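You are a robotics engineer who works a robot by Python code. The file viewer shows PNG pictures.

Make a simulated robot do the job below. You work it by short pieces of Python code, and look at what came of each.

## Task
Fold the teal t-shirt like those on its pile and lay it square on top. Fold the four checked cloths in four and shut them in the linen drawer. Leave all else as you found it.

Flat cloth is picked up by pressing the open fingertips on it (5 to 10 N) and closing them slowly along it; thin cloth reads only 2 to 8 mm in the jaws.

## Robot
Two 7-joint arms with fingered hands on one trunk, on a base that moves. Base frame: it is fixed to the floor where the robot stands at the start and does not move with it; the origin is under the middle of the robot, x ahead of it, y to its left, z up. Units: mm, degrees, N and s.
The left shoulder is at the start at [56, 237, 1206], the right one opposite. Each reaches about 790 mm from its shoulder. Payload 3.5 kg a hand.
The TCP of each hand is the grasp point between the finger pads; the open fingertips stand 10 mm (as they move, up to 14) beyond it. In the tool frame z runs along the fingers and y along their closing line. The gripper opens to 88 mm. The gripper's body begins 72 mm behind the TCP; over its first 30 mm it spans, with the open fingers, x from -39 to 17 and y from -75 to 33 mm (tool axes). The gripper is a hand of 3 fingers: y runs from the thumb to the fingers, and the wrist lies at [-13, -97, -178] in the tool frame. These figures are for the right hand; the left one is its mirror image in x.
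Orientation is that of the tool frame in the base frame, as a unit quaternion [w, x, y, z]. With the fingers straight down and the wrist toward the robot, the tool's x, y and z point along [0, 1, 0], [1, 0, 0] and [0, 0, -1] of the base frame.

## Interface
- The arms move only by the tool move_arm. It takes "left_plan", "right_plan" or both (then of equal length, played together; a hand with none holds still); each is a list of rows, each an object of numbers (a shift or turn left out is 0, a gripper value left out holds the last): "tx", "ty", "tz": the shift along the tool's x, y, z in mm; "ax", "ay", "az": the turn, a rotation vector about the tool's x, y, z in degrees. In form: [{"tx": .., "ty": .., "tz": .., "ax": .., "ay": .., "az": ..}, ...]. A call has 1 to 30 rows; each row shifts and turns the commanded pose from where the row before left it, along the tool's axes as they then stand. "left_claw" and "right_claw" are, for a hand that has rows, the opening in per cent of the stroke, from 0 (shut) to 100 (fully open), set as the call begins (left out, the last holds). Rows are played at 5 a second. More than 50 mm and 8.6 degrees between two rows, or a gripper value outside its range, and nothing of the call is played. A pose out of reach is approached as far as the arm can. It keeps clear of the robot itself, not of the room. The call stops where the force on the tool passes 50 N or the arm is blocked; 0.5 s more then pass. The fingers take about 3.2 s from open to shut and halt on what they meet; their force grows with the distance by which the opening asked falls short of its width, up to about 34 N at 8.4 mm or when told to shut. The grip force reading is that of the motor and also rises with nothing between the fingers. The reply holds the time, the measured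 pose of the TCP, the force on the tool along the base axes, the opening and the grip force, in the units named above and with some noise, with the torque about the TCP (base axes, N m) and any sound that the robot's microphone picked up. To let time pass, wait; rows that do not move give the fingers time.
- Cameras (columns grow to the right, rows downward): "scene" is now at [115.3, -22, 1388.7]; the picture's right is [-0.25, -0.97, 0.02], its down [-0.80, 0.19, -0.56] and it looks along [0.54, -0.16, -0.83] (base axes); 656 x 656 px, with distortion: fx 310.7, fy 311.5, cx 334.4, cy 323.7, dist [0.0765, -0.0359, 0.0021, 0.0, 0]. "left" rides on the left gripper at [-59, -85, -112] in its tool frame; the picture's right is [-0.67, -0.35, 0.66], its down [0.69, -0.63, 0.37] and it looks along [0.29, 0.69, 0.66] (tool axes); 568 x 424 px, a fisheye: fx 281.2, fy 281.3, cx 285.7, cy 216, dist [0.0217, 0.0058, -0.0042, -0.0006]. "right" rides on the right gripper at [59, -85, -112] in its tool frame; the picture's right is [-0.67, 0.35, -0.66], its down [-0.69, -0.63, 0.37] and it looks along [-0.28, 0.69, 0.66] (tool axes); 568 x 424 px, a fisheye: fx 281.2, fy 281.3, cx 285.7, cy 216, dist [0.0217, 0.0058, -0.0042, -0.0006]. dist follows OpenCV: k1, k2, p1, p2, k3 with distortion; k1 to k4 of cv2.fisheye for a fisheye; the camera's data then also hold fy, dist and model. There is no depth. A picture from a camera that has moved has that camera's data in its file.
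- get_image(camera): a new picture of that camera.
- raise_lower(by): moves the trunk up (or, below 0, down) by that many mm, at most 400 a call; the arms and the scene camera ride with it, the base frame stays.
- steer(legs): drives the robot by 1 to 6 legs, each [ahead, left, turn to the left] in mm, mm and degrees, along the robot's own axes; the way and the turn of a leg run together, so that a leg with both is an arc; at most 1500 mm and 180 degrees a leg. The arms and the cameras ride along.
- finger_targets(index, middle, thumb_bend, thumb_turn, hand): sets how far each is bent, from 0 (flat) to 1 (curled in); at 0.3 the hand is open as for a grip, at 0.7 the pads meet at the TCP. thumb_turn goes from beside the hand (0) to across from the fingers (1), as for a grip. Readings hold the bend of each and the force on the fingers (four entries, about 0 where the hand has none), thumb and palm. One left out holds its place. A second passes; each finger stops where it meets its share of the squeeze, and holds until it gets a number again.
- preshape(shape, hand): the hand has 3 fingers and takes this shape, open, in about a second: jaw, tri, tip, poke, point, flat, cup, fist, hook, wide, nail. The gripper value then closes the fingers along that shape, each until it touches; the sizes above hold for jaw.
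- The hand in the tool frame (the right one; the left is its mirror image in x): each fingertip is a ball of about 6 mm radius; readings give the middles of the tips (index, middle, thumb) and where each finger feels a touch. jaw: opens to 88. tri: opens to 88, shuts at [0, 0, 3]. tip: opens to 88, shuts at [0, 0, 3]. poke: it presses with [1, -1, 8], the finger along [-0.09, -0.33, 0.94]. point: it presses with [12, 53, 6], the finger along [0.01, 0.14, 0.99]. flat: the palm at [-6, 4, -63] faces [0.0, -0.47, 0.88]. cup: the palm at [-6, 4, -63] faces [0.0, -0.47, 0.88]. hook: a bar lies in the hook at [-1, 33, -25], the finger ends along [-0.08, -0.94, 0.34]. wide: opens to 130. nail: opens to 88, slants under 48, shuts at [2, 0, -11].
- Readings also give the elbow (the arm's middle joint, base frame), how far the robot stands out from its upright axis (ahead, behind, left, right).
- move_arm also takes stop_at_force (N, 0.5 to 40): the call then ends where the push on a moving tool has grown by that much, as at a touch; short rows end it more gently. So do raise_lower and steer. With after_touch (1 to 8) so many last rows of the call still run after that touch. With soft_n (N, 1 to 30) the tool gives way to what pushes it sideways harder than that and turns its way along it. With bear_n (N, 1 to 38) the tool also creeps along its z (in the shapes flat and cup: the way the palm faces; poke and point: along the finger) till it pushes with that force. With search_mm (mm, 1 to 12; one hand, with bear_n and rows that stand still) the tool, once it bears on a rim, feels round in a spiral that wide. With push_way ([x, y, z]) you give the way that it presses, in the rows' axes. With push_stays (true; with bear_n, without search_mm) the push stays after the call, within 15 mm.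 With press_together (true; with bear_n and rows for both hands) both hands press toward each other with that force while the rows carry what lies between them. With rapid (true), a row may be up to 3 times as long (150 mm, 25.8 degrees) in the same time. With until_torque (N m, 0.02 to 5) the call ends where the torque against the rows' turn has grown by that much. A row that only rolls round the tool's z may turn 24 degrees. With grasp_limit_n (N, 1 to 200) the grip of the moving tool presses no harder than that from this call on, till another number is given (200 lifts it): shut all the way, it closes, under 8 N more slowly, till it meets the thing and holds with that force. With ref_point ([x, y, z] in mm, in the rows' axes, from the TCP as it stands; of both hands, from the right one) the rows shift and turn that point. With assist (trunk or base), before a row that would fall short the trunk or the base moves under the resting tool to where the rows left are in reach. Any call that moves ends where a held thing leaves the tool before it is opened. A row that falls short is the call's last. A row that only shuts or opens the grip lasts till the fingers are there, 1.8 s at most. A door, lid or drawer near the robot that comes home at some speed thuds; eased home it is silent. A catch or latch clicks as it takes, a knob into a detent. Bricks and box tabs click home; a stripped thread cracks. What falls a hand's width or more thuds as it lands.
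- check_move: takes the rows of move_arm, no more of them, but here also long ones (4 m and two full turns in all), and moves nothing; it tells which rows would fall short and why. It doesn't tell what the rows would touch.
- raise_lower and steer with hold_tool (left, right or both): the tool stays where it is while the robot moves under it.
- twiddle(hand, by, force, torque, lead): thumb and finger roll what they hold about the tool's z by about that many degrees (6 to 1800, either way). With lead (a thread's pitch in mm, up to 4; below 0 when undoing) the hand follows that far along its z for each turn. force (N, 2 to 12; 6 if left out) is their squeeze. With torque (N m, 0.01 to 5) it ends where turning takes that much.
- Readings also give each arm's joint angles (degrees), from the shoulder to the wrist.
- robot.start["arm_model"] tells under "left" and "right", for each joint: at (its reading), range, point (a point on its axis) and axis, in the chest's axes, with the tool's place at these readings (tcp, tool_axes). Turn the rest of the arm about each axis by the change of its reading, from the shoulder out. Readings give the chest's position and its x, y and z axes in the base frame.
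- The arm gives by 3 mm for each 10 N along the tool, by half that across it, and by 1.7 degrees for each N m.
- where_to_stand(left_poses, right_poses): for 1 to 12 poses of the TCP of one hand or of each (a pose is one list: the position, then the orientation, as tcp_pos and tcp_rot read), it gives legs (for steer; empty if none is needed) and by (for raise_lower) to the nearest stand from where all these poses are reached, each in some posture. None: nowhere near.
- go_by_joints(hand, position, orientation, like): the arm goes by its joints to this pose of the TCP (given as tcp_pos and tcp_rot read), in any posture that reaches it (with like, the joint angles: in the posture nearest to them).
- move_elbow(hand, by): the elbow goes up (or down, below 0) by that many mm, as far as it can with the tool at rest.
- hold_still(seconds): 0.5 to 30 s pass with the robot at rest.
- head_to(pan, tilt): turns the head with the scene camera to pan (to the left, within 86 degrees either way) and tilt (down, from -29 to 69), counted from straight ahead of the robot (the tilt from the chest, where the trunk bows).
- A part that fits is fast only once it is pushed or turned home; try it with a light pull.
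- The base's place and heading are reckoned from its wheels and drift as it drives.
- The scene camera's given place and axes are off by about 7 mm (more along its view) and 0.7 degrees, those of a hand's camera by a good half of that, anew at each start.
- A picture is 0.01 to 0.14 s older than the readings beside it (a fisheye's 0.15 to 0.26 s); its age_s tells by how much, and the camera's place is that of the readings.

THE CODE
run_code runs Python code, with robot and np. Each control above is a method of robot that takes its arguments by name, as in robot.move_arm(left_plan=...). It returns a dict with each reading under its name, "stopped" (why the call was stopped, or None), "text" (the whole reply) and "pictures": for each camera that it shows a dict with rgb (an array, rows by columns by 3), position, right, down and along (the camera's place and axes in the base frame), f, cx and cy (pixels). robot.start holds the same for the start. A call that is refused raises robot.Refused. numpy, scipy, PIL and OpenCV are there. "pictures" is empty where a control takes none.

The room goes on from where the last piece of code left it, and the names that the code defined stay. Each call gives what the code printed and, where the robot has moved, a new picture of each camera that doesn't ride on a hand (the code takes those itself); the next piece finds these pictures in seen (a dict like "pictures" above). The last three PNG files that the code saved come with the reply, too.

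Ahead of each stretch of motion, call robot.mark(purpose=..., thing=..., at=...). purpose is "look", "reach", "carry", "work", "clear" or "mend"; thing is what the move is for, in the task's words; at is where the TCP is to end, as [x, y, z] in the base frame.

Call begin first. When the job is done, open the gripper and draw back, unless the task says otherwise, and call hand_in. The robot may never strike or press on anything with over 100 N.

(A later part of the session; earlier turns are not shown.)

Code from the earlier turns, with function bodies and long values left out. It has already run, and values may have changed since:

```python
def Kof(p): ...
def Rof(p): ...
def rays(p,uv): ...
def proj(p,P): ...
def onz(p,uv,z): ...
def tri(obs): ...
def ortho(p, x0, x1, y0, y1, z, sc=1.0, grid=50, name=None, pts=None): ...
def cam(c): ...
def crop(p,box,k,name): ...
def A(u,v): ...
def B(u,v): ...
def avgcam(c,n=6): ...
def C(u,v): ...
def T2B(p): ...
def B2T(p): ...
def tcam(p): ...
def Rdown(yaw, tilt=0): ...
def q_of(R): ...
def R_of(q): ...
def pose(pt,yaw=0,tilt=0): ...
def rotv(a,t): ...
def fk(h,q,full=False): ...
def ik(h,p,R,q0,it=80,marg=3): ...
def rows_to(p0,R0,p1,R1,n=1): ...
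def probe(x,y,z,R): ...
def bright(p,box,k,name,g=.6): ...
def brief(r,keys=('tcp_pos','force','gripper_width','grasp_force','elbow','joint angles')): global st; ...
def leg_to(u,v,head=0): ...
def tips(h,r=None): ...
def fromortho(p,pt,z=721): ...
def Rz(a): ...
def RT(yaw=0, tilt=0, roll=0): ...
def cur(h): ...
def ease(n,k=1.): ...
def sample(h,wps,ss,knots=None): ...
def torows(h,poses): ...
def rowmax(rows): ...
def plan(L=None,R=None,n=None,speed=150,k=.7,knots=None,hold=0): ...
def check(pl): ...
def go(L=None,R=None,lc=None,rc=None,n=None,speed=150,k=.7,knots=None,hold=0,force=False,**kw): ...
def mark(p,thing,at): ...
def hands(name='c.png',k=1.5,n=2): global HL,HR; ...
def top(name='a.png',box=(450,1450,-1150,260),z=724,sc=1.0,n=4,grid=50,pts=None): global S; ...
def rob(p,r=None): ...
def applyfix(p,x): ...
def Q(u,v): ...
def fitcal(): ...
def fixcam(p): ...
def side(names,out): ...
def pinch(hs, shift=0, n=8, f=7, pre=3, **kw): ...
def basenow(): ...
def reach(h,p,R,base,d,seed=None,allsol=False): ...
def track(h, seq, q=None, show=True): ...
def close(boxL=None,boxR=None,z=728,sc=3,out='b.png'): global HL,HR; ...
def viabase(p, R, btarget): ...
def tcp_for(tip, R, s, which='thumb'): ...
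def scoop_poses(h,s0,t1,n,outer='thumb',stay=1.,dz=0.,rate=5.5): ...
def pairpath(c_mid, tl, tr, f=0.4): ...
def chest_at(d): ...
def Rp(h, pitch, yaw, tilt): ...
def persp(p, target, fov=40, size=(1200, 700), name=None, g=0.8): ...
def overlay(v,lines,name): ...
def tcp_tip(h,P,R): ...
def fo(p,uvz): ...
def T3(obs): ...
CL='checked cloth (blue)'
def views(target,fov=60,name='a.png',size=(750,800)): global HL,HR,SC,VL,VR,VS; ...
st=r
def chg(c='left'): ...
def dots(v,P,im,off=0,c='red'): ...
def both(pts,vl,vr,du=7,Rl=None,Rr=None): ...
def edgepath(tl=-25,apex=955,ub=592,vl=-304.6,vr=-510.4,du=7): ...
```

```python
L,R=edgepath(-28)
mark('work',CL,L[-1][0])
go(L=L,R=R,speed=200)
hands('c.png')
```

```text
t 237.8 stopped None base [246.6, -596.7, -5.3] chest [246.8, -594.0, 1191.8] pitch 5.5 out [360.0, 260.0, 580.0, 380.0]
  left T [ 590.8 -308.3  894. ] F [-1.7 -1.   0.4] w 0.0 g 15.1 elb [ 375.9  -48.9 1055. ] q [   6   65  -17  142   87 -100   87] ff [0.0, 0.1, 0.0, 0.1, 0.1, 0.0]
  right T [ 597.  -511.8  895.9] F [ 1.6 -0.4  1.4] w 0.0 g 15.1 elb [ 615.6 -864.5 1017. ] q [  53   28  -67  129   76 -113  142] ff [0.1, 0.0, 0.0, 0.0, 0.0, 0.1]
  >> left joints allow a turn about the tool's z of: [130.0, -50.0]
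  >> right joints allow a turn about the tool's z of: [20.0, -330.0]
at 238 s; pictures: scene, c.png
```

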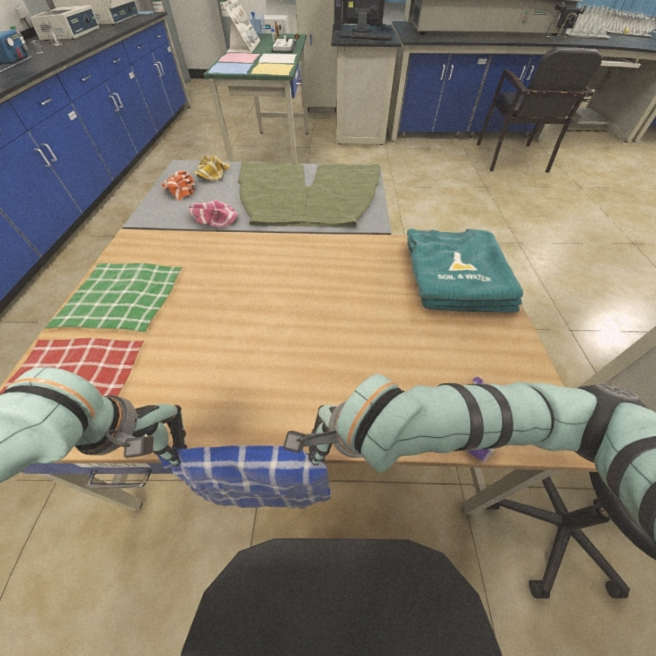

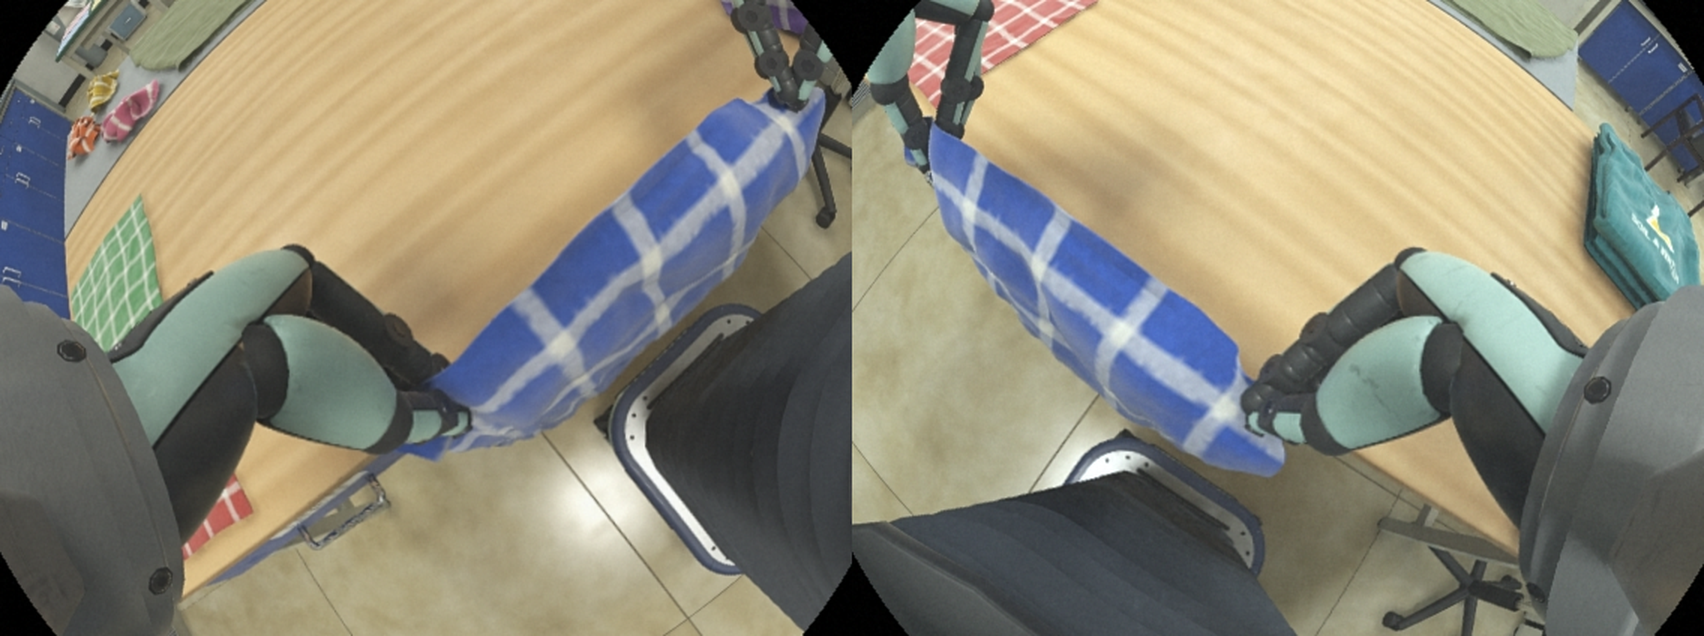

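```python
pts=[(680,850,-18),(780,790,-10),(905,748,-5)]
L=[([u,-304.6,z],RT(-3,t,-12)) for u,z,t in pts]; R=[([u+7,-510.4,z],RT(6,t,20)) for u,z,t in pts]
mark('work',CL,L[-1][0])
go(L=L,R=R,speed=150)
top('a.png',box=(580,1060,-700,-100),z=724,sc=2.0)
hands('c.png')
```

```text
t 241.0 stopped None base [246.6, -596.7, -5.3] chest [248.6, -594.3, 1192.8] pitch 5.5 out [640.0, 260.0, 420.0, 300.0]
  left T [ 905.4 -305.7  748.7] F [-1.  -1.  -0.6] w 0.0 g 15.0 elb [ 546.  -201.1  987. ] q [ 40  29 -27  60  61 -58  29] ff [0.0, 0.0, 0.0, 0.0, 0.1, 0.0]
  right T [ 913.3 -509.9  746.9] F [-0.   0.2  1. ] w 0.0 g 15.2 elb [ 629.9 -761.  1028. ] q [ 61   9 -63  42  56 -41  64] ff [0.1, 0.1, 0.0, 0.1, 0.0, 0.1]
  >> left joints allow a turn about the tool's z of: [40.0, -80.0]
  >> right joints allow a turn about the tool's z of: [30.0, -10.0]
at 241 s; pictures: scene, a.png, c.png
```

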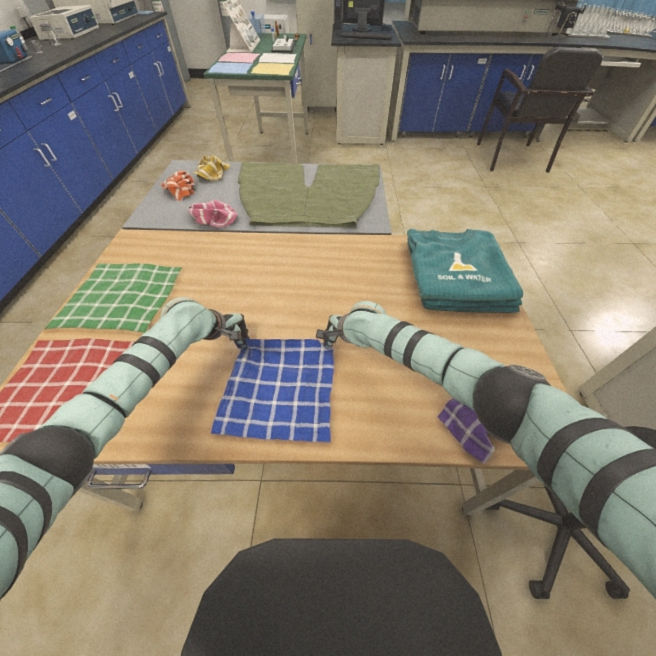

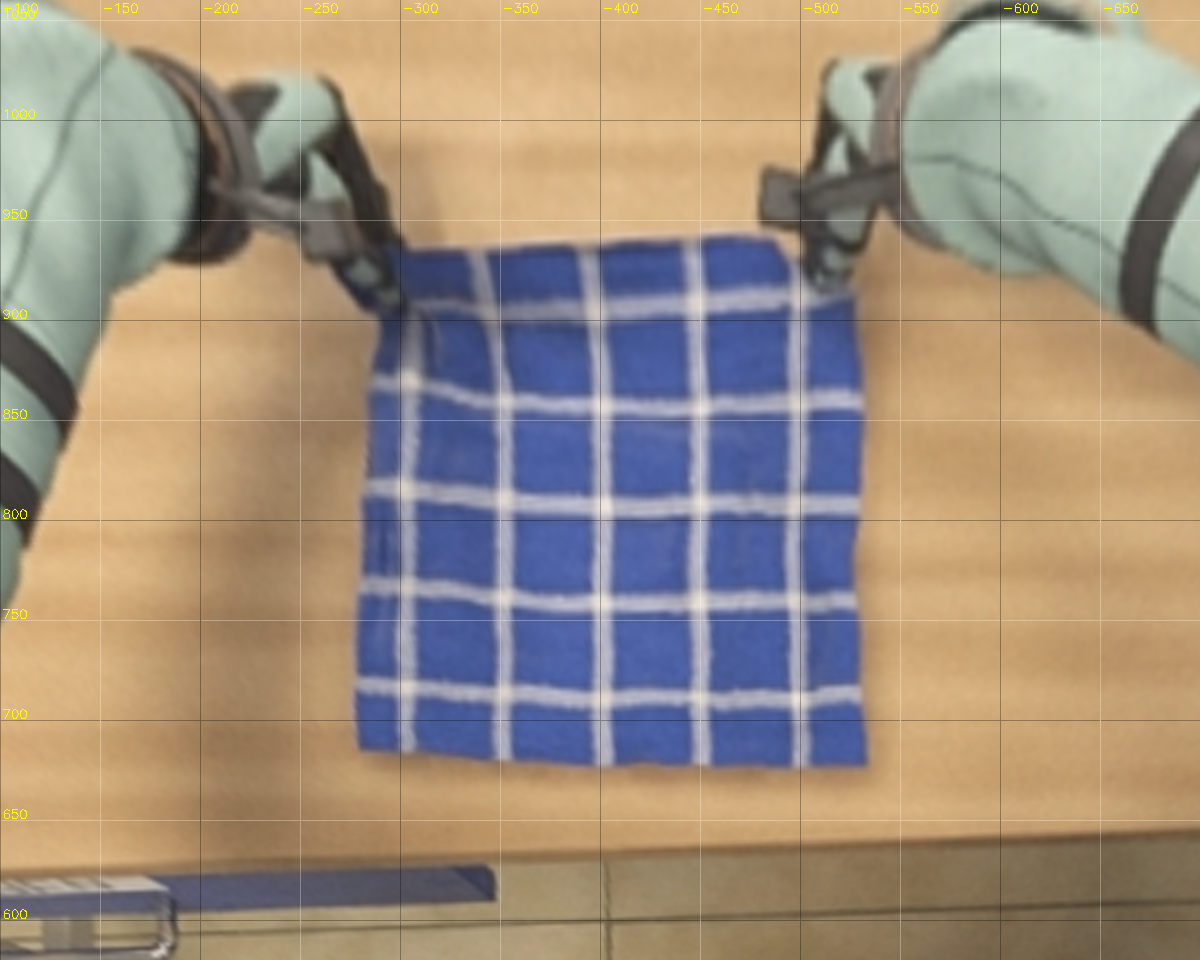

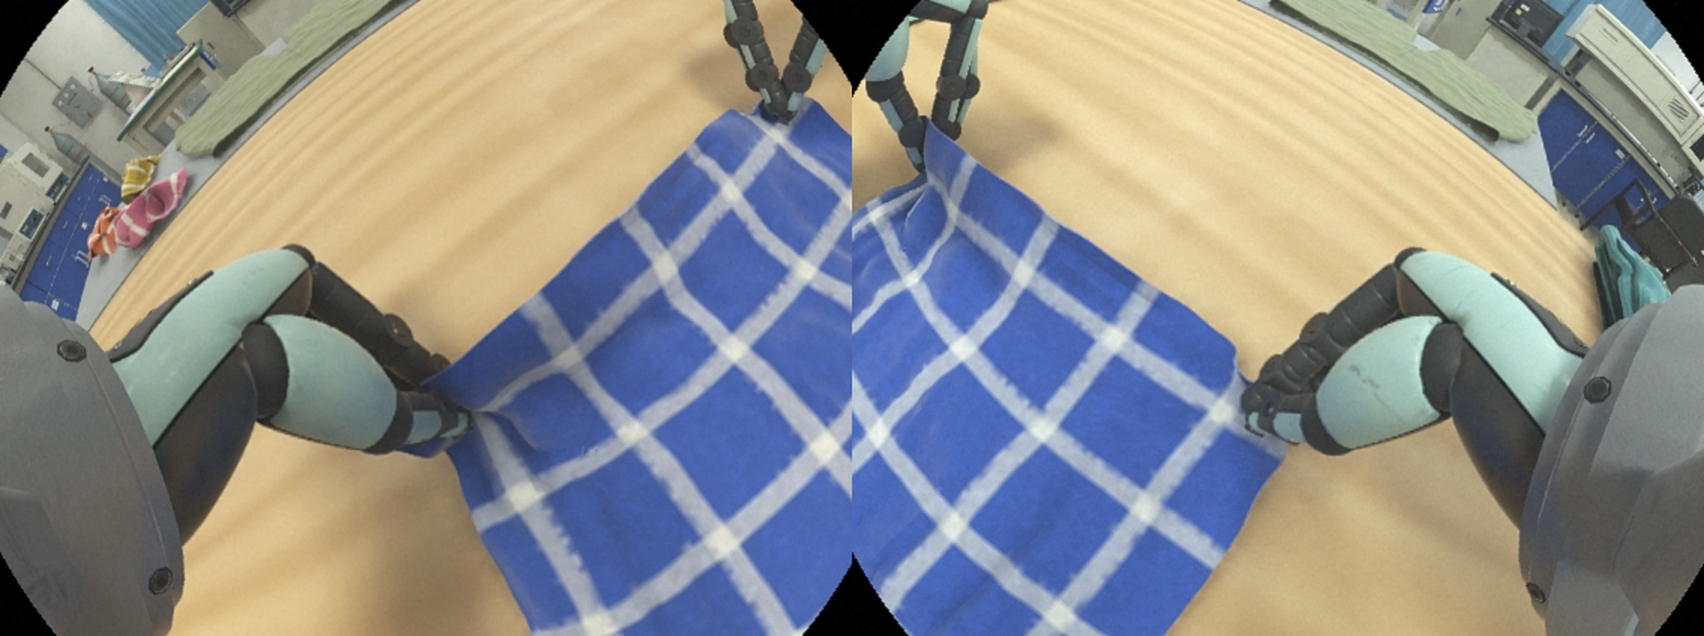

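```python
pts=[(868,790,2),(808,806,10),(752,785,18),(716,750,24)]
L=[([u,-304.5,z],RT(-3,t,-14)) for u,z,t in pts]; R=[([u+d,-510.4,z],RT(4,t,20)) for (u,z,t),d in zip(pts,(5,0,-3,-5))]
pl=plan(L,R,speed=120); print(check(pl))
mark('work',CL,L[-1][0])
go(L=L,R=R,speed=120)
top('a.png',box=(580,1060,-700,-100),z=726,sc=2.0)
hands('c.png')
```

```text
(True, 'every row is in reach')
t 243.7 stopped None base [246.6, -596.7, -5.3] chest [245.8, -594.3, 1192.5] pitch 5.4 out [430.0, 260.0, 470.0, 370.0]
  left T [ 716.2 -305.2  749.6] F [0.1 0.6 0.8] w 0.0 g 14.8 elb [ 291.9 -167.2  934. ] q [-10  32 -17 107  22 -22  29] ff [0.0, 0.0, 0.0, 0.1, 0.1, 0.1]
  right T [ 709.4 -509.8  749.6] F [0.4 0.  1.1] w 0.0 g 15.0 elb [ 492.9 -866.7  922. ] q [ 26  21 -73  97 -20 -67 120] ff [0.0, 0.0, 0.0, 0.1, 0.0, 0.0]
  >> left joints allow a turn about the tool's z of: [270.0, -40.0]
  >> right joints allow a turn about the tool's z of: [50.0, -260.0]
at 244 s; pictures: scene, a.png, c.png
```

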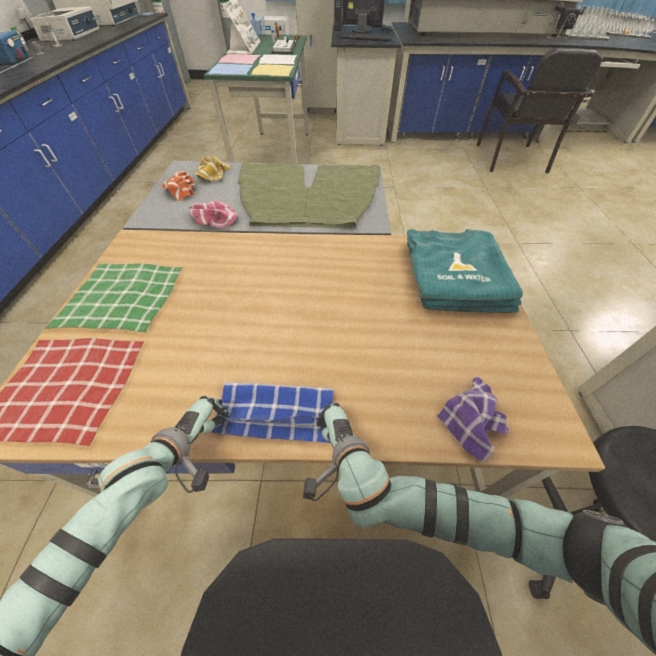

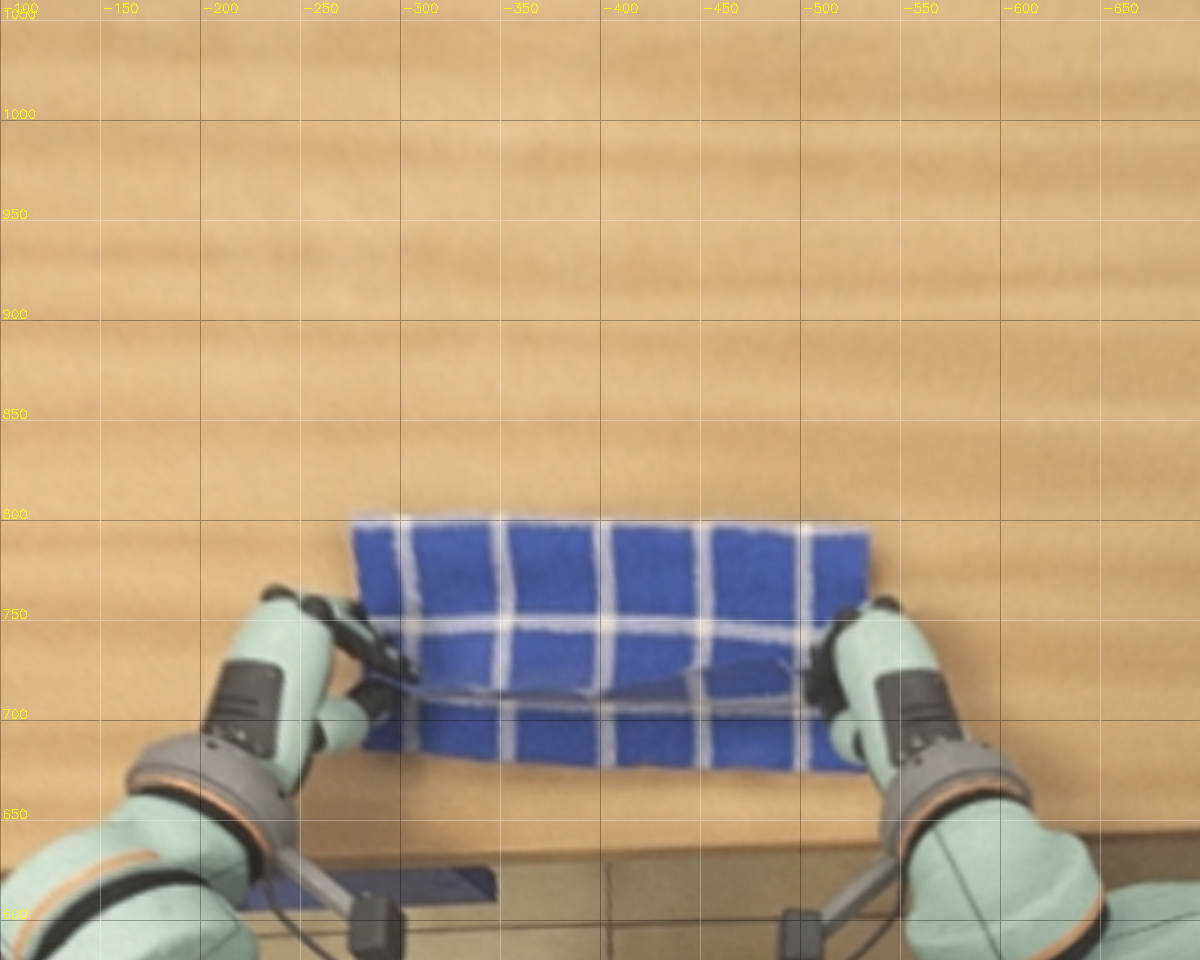

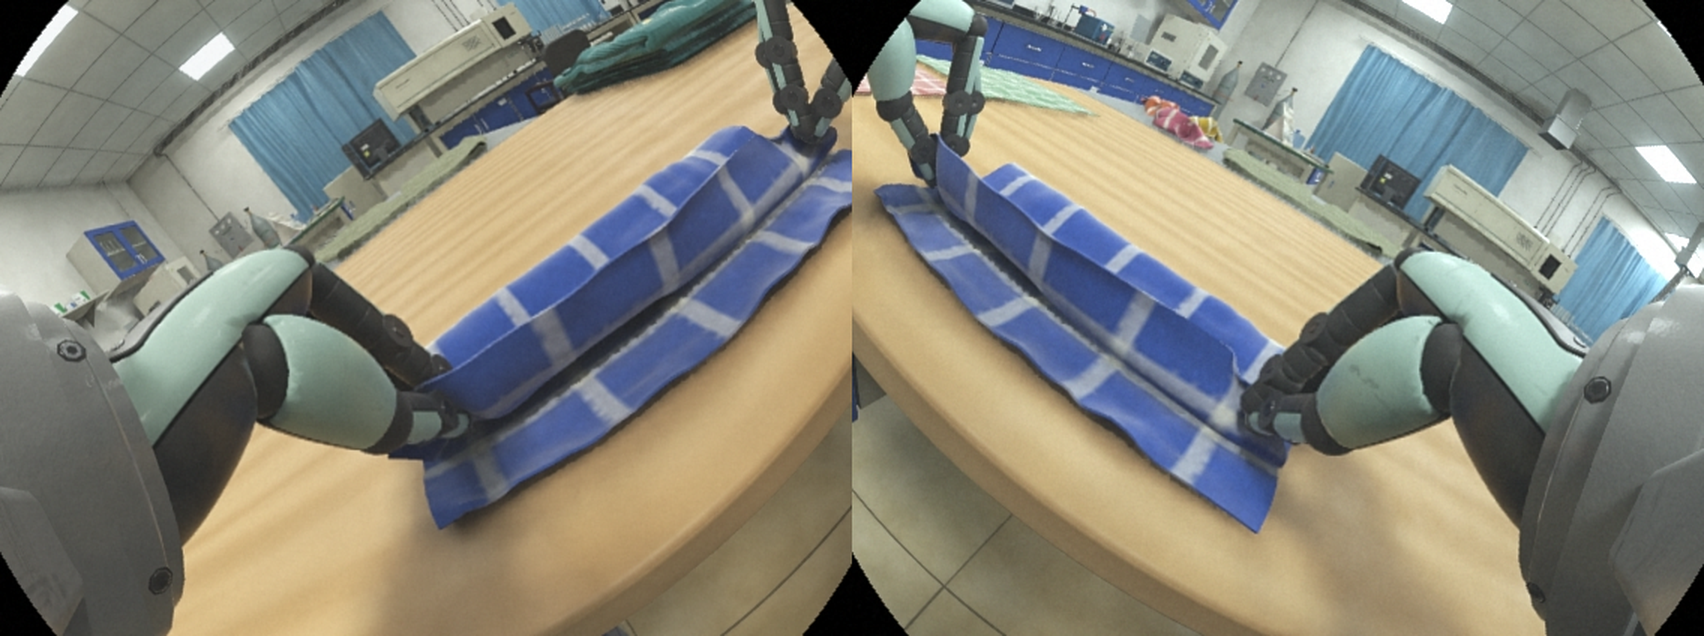

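```python
top('a.png',box=(600,900,-1000,-700),z=728,sc=3.5,n=8)
print(B2T(tips('left')),B2T(tips('right')))
```

```text
[[ 714.9 -310.6  747.9]
 [ 718.9 -299.4  744.9]
 [ 711.1 -305.   743.8]] [[ 704.9 -506.2  748.7]
 [ 713.6 -518.4  742.2]
 [ 705.3 -510.2  744.3]]
at 244 s; pictures: a.png
```

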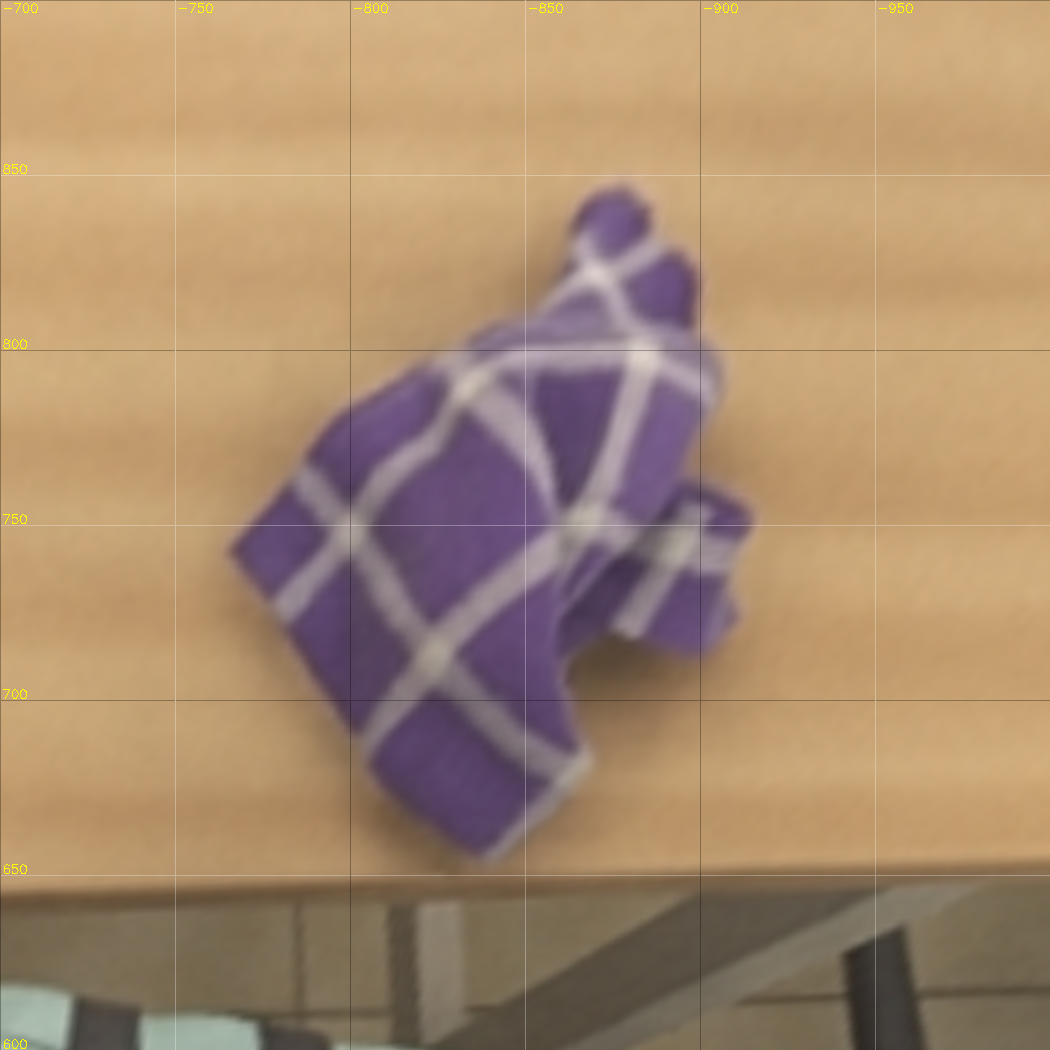

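```python
pts=[(712,746,18),(700,743,12),(672,742,5),(655,770,0),(665,815,-5)]
L=[([u,-304.5,z],RT(-3,t,-14)) for u,z,t in pts]; R=[([u-5,-510.4,z],RT(4,t,18)) for u,z,t in pts]
L[-1]=([675,-285,815],RT(-25,-3,-10)); R[-1]=([675,-545,820],RT(4,-5,12))
mark('clear',CL,L[-1][0])
go(L=L,R=R,lc=32,rc=32,n=14,k=.3,knots=[0,.22,.38,.58,.76,1])
top('a.png',box=(580,900,-620,-200),z=728,sc=3.0)
hands('c.png')
```

```text
t 247.5 stopped None base [246.6, -596.7, -5.3] chest [247.0, -594.1, 1192.3] pitch 5.5 out [420.0, 260.0, 570.0, 370.0]
  left T [ 674.9 -283.8  815.6] F [-1.   0.3 -0.6] w 29.3 g 0.0 elb [ 365.8  -64.3 1027. ] q [  4  60 -21 120  72 -61  29] ff [0.1, 0.0, 0.0, 0.0, 0.0, 0.0]
  right T [ 676.  -544.3  820. ] F [1.9 0.1 0. ] w 28.1 g 0.2 elb [ 504.4 -862.3  926. ] q [  27   20  -54  118   38 -106  104] ff [0.1, 0.0, 0.1, 0.1, 0.0, 0.0]
  >> left joints allow a turn about the tool's z of: [260.0, -110.0]
  >> right joints allow a turn about the tool's z of: [40.0, -70.0]
at 248 s; pictures: scene, a.png, c.png
```

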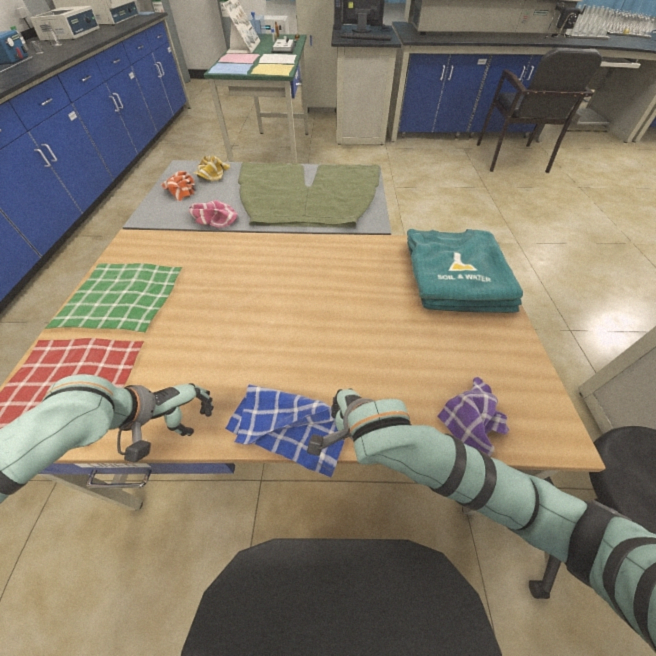

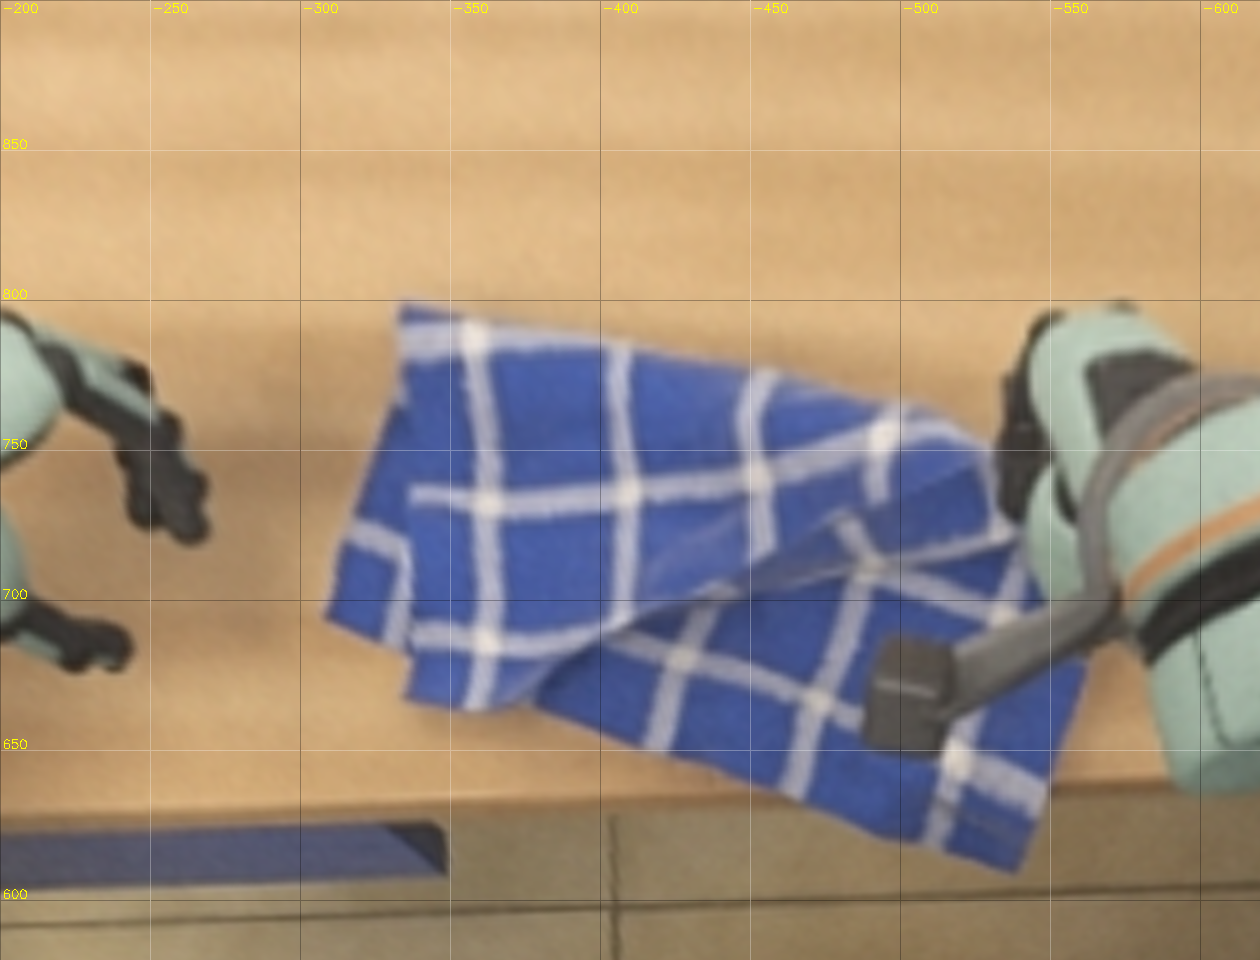

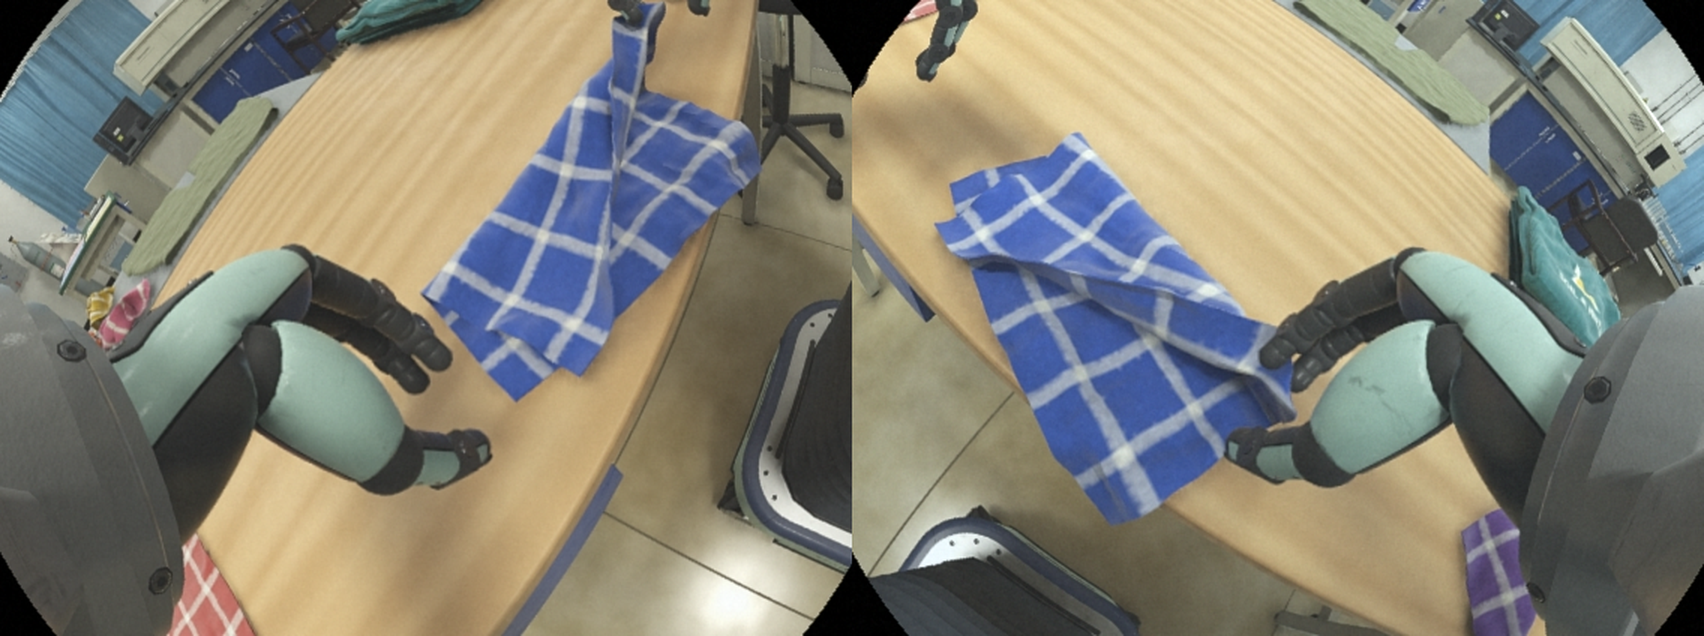

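```python
HL=avgcam('left',5); HR=avgcam('right',5); SC=fixcam(avgcam('scene',6))
tp=T2B(cur('right')[0]+[12,5,-10])
persp(HL,tp,32,(800,800),'l.png',1); persp(HR,tp,55,(800,800),'r.png',1); side(['l.png','r.png'],'b.png')
persp(SC,T2B([700,-480,760]),32,(1000,800),'a.png',1)
print(B2T(tips('right')))
```

```text
[[ 695.  -537.2  815.2]
 [ 695.6 -550.9  813.5]
 [ 655.5 -545.3  819.6]]
at 248 s; pictures: b.png, a.png
```

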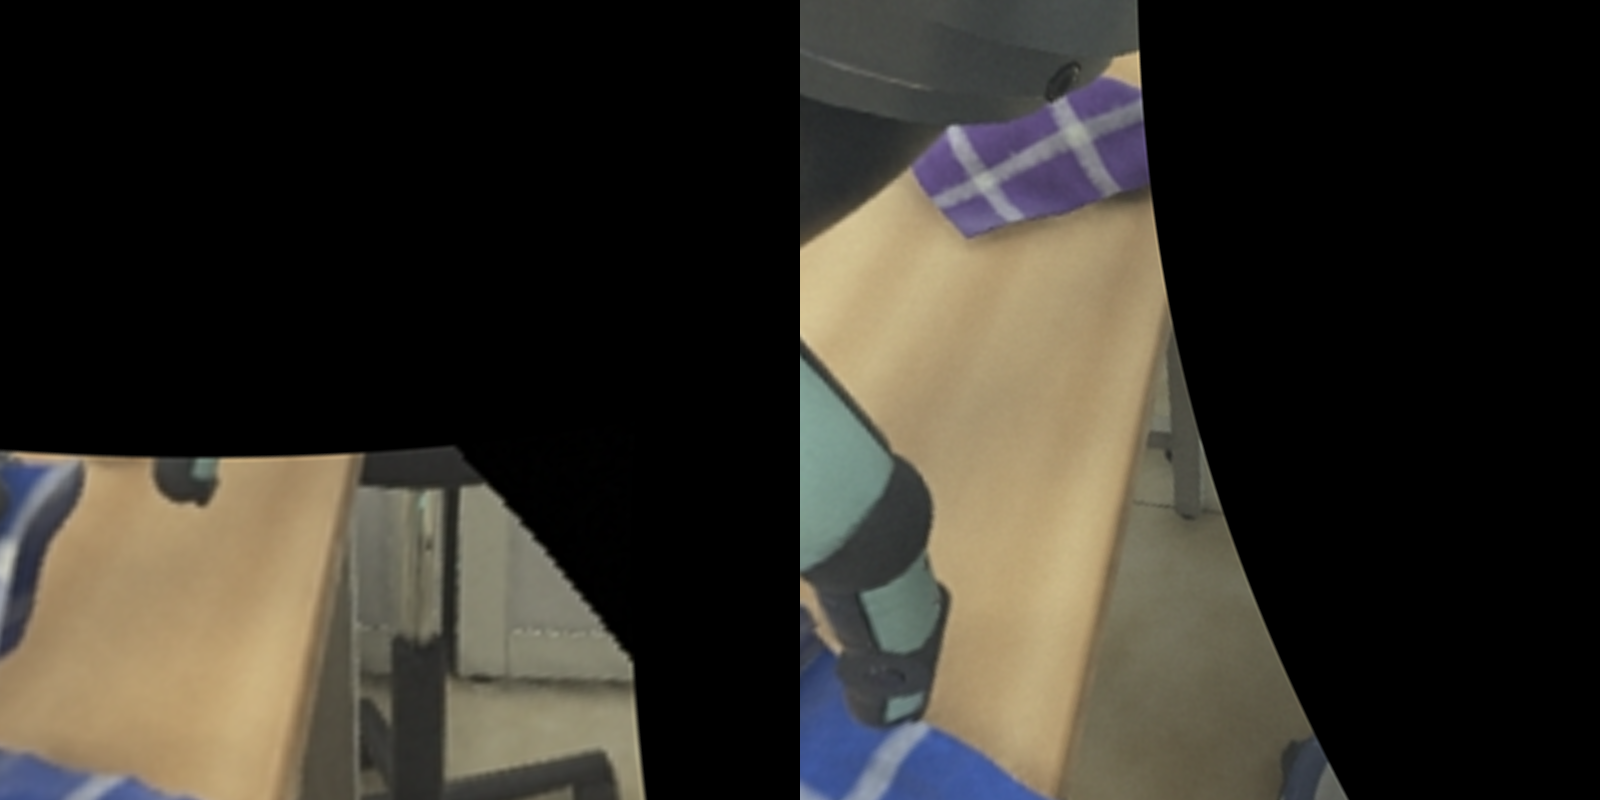

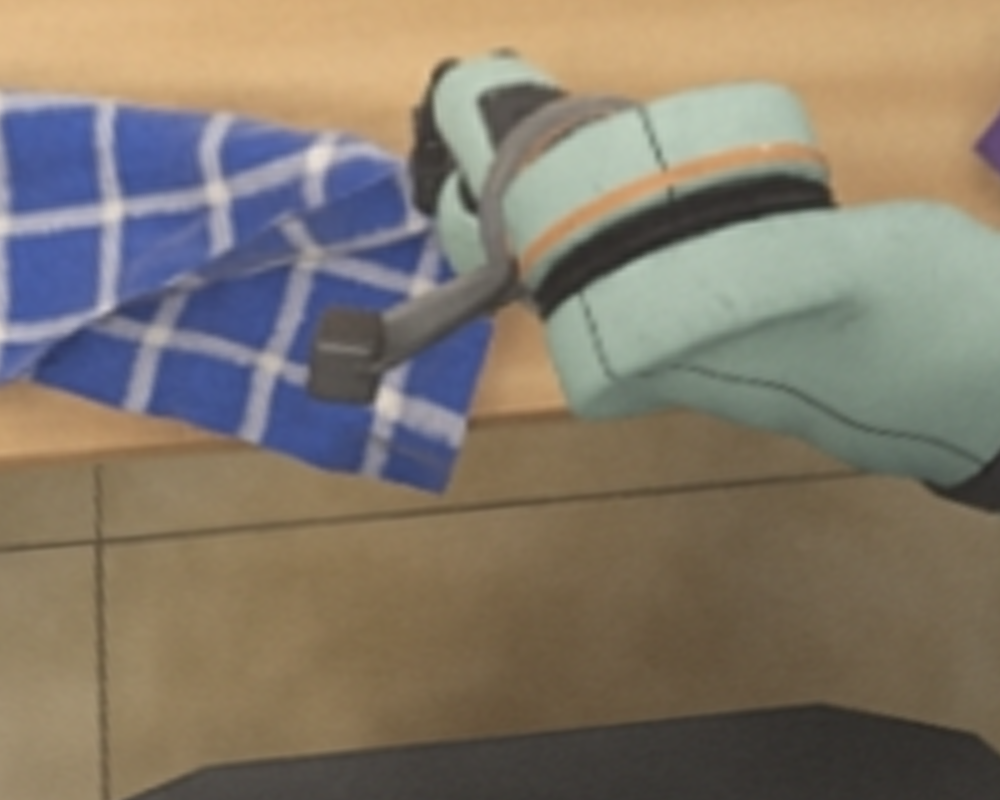

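```python
tp=cur('right')[0]+[15,5,-20]
VL=persp(HL,tp,28,(800,800),'l.png',1); VR=persp(HR,tp,45,(800,800),'r.png',1); side(['l.png','r.png'],'b.png')
```

```text
at 248 s; pictures: b.png
```

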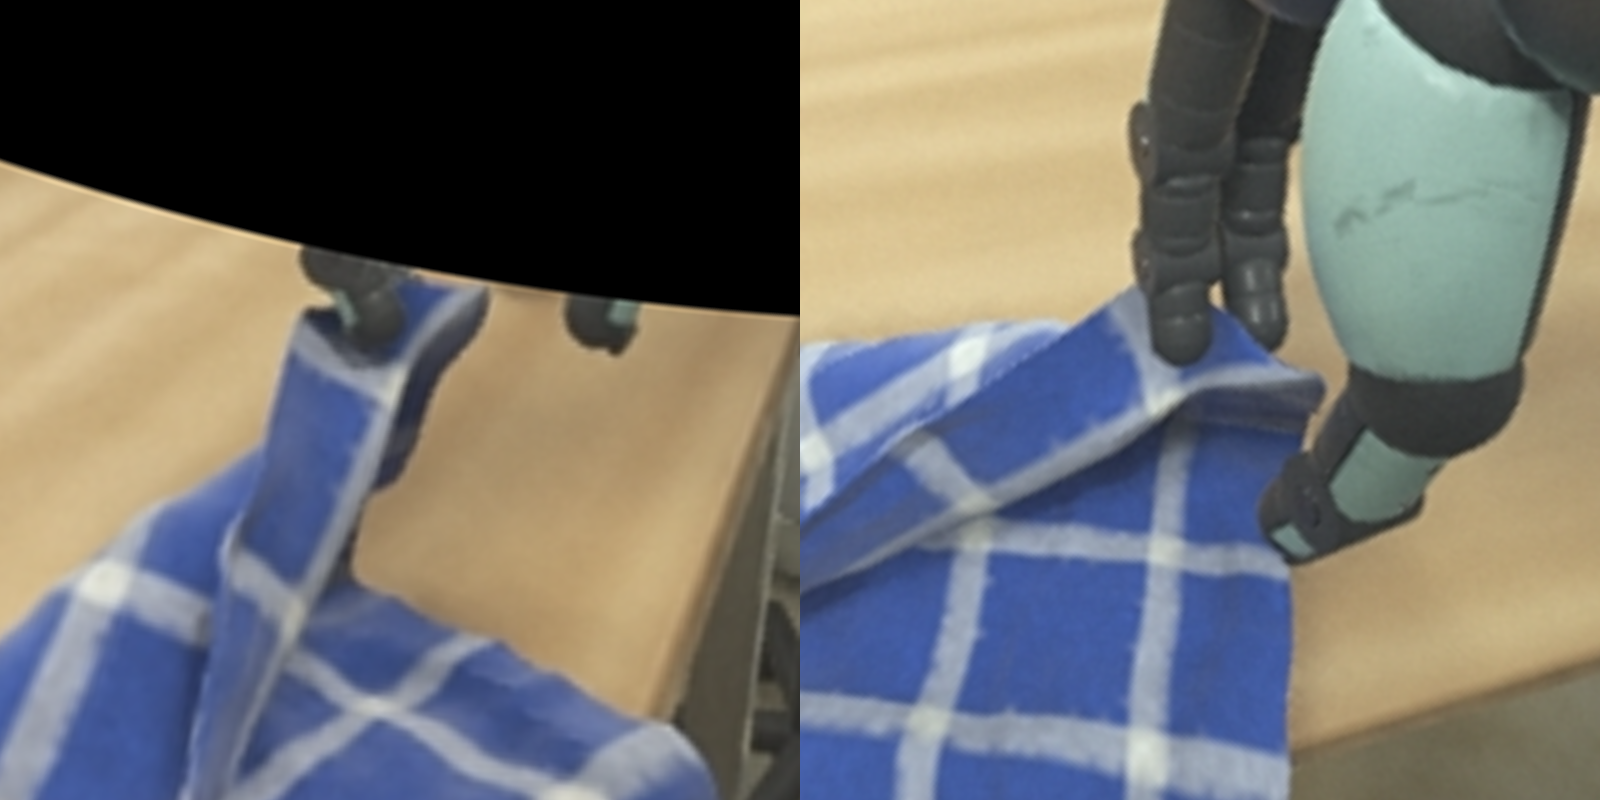

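```python
close(boxL=(620,820,-460,-260),boxR=(620,820,-460,-260),z=729,sc=4)
VL=persp(HL,[680,-350,730],55,(800,700),'l.png',1); VR=persp(HR,[680,-350,730],32,(800,700),'r.png',1); side(['l.png','r.png'],'c.png')
```

```text
at 248 s; pictures: b.png, c.png
```

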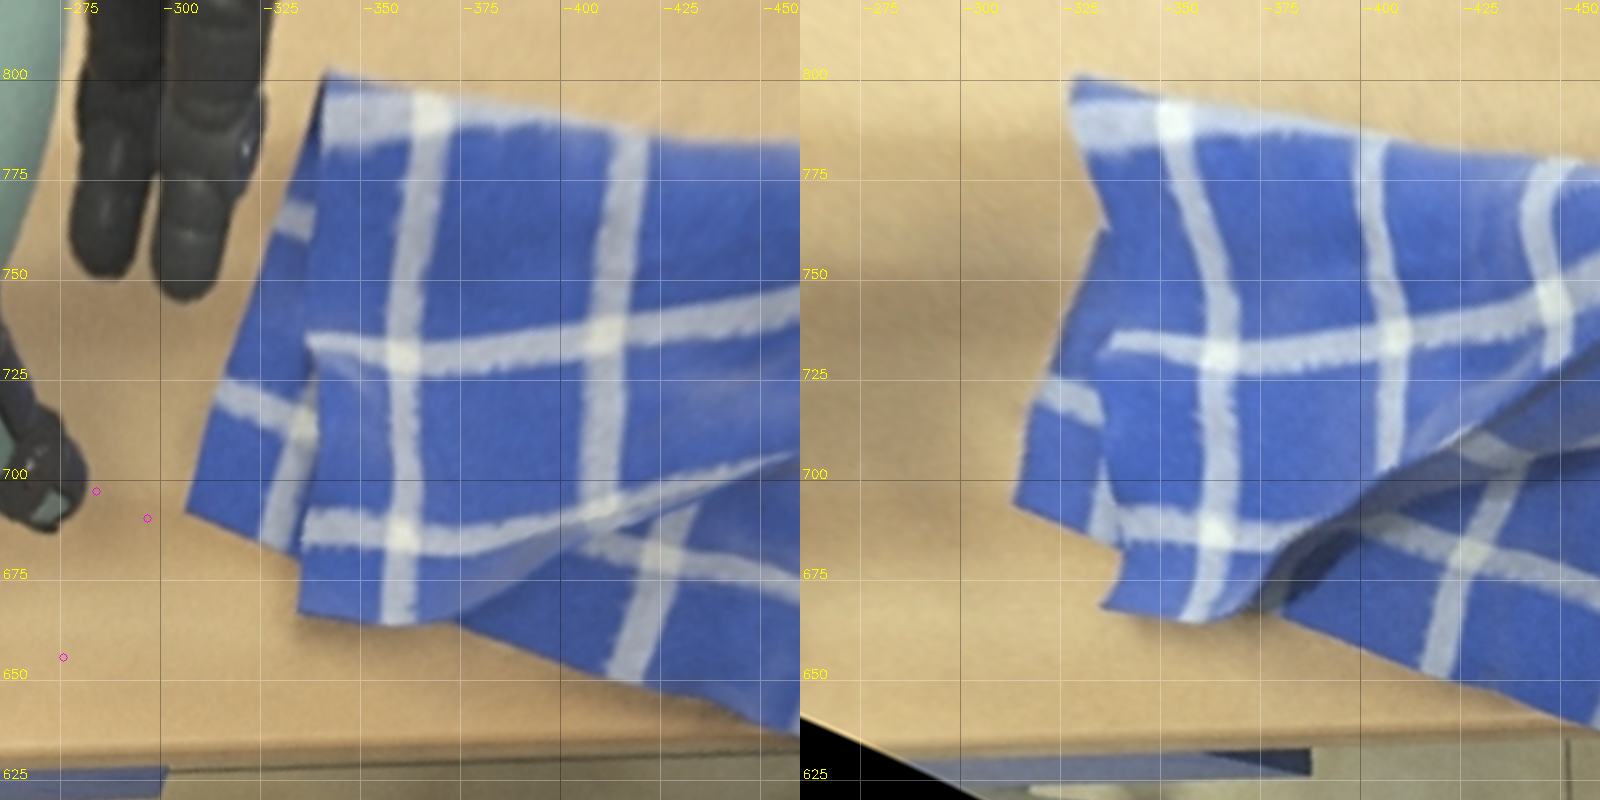

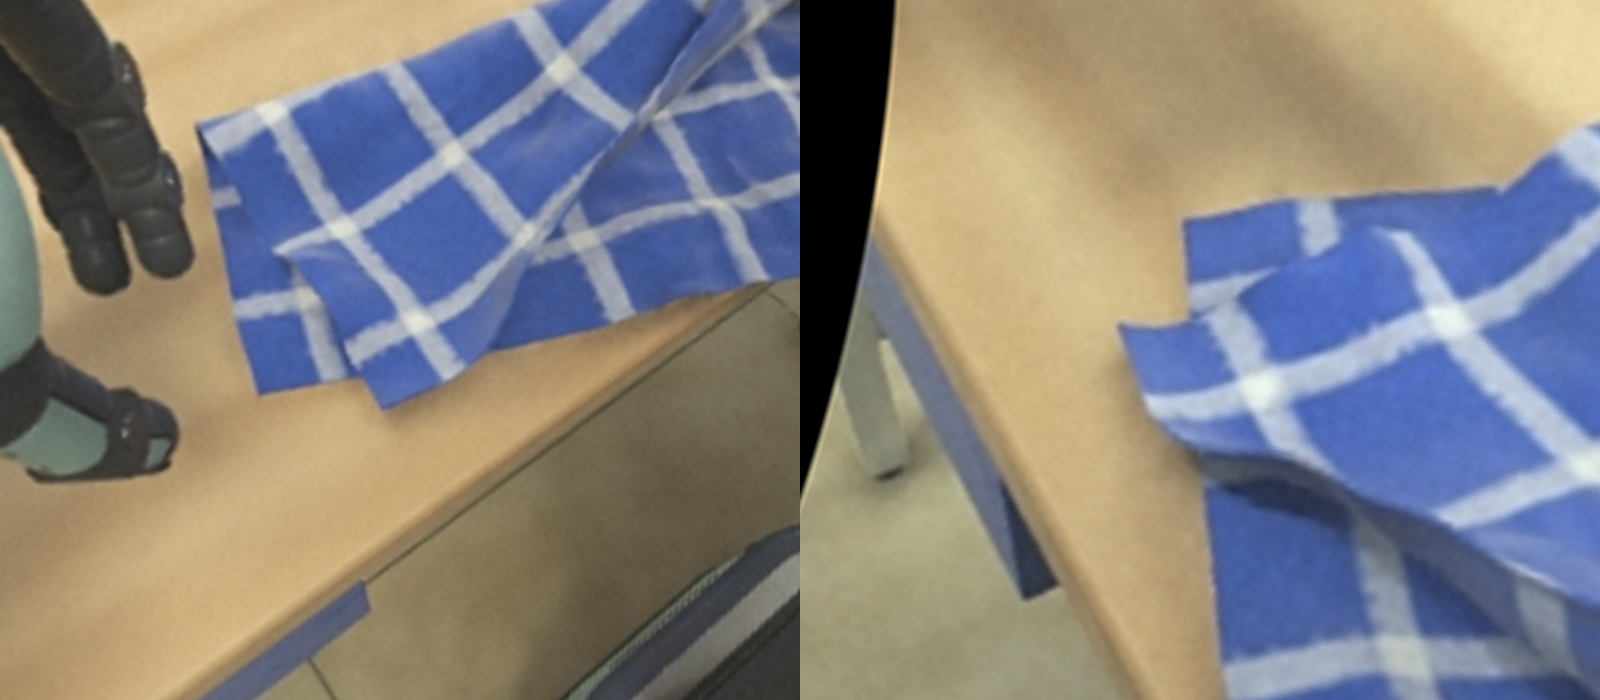

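```python
Rl=RT(-25,2,-5)
mark('mend',CL,[692.5,-358,735])
go(L=[([688,-335,790],RT(-25,0,-7)),([692.5,-358,755],Rl),([692.5,-358,735.5],Rl)],R=[cur('right')[0]],lc=45,rc=0,speed=110)
print(B2T(tips('left')))
close(boxL=(620,780,-440,-280),z=729,sc=4)
hands('c.png')
```

```text
t 250.1 stopped None base [246.6, -596.7, -5.3] chest [246.5, -594.4, 1192.3] pitch 5.4 out [440.0, 260.0, 500.0, 370.0]
  left T [ 693.2 -358.3  735. ] F [-0.3 -0.2 -0.7] w 39.1 g 0.0 elb [ 371.5 -135.   950. ] q [  6  40 -32 110  44 -56  29] ff [0.0, 0.0, 0.0, 0.0, 0.1, 0.0]
  right T [ 675.3 -544.8  820.2] F [1.8 0.2 0. ] w 0.0 g 15.4 elb [ 503.5 -862.4  926. ] q [  27   20  -54  118   38 -107  104] ff [0.0, 0.0, 0.1, 0.1, 0.0, 0.0]
  >> left joints allow a turn about the tool's z of: [270.0, -80.0]
  >> right joints allow a turn about the tool's z of: [40.0, -70.0]
[[ 713.8 -373.   732.9]
 [ 720.  -361.5  731.5]
 [ 669.8 -347.9  732.3]]
at 250 s; pictures: scene, b.png, c.png
```

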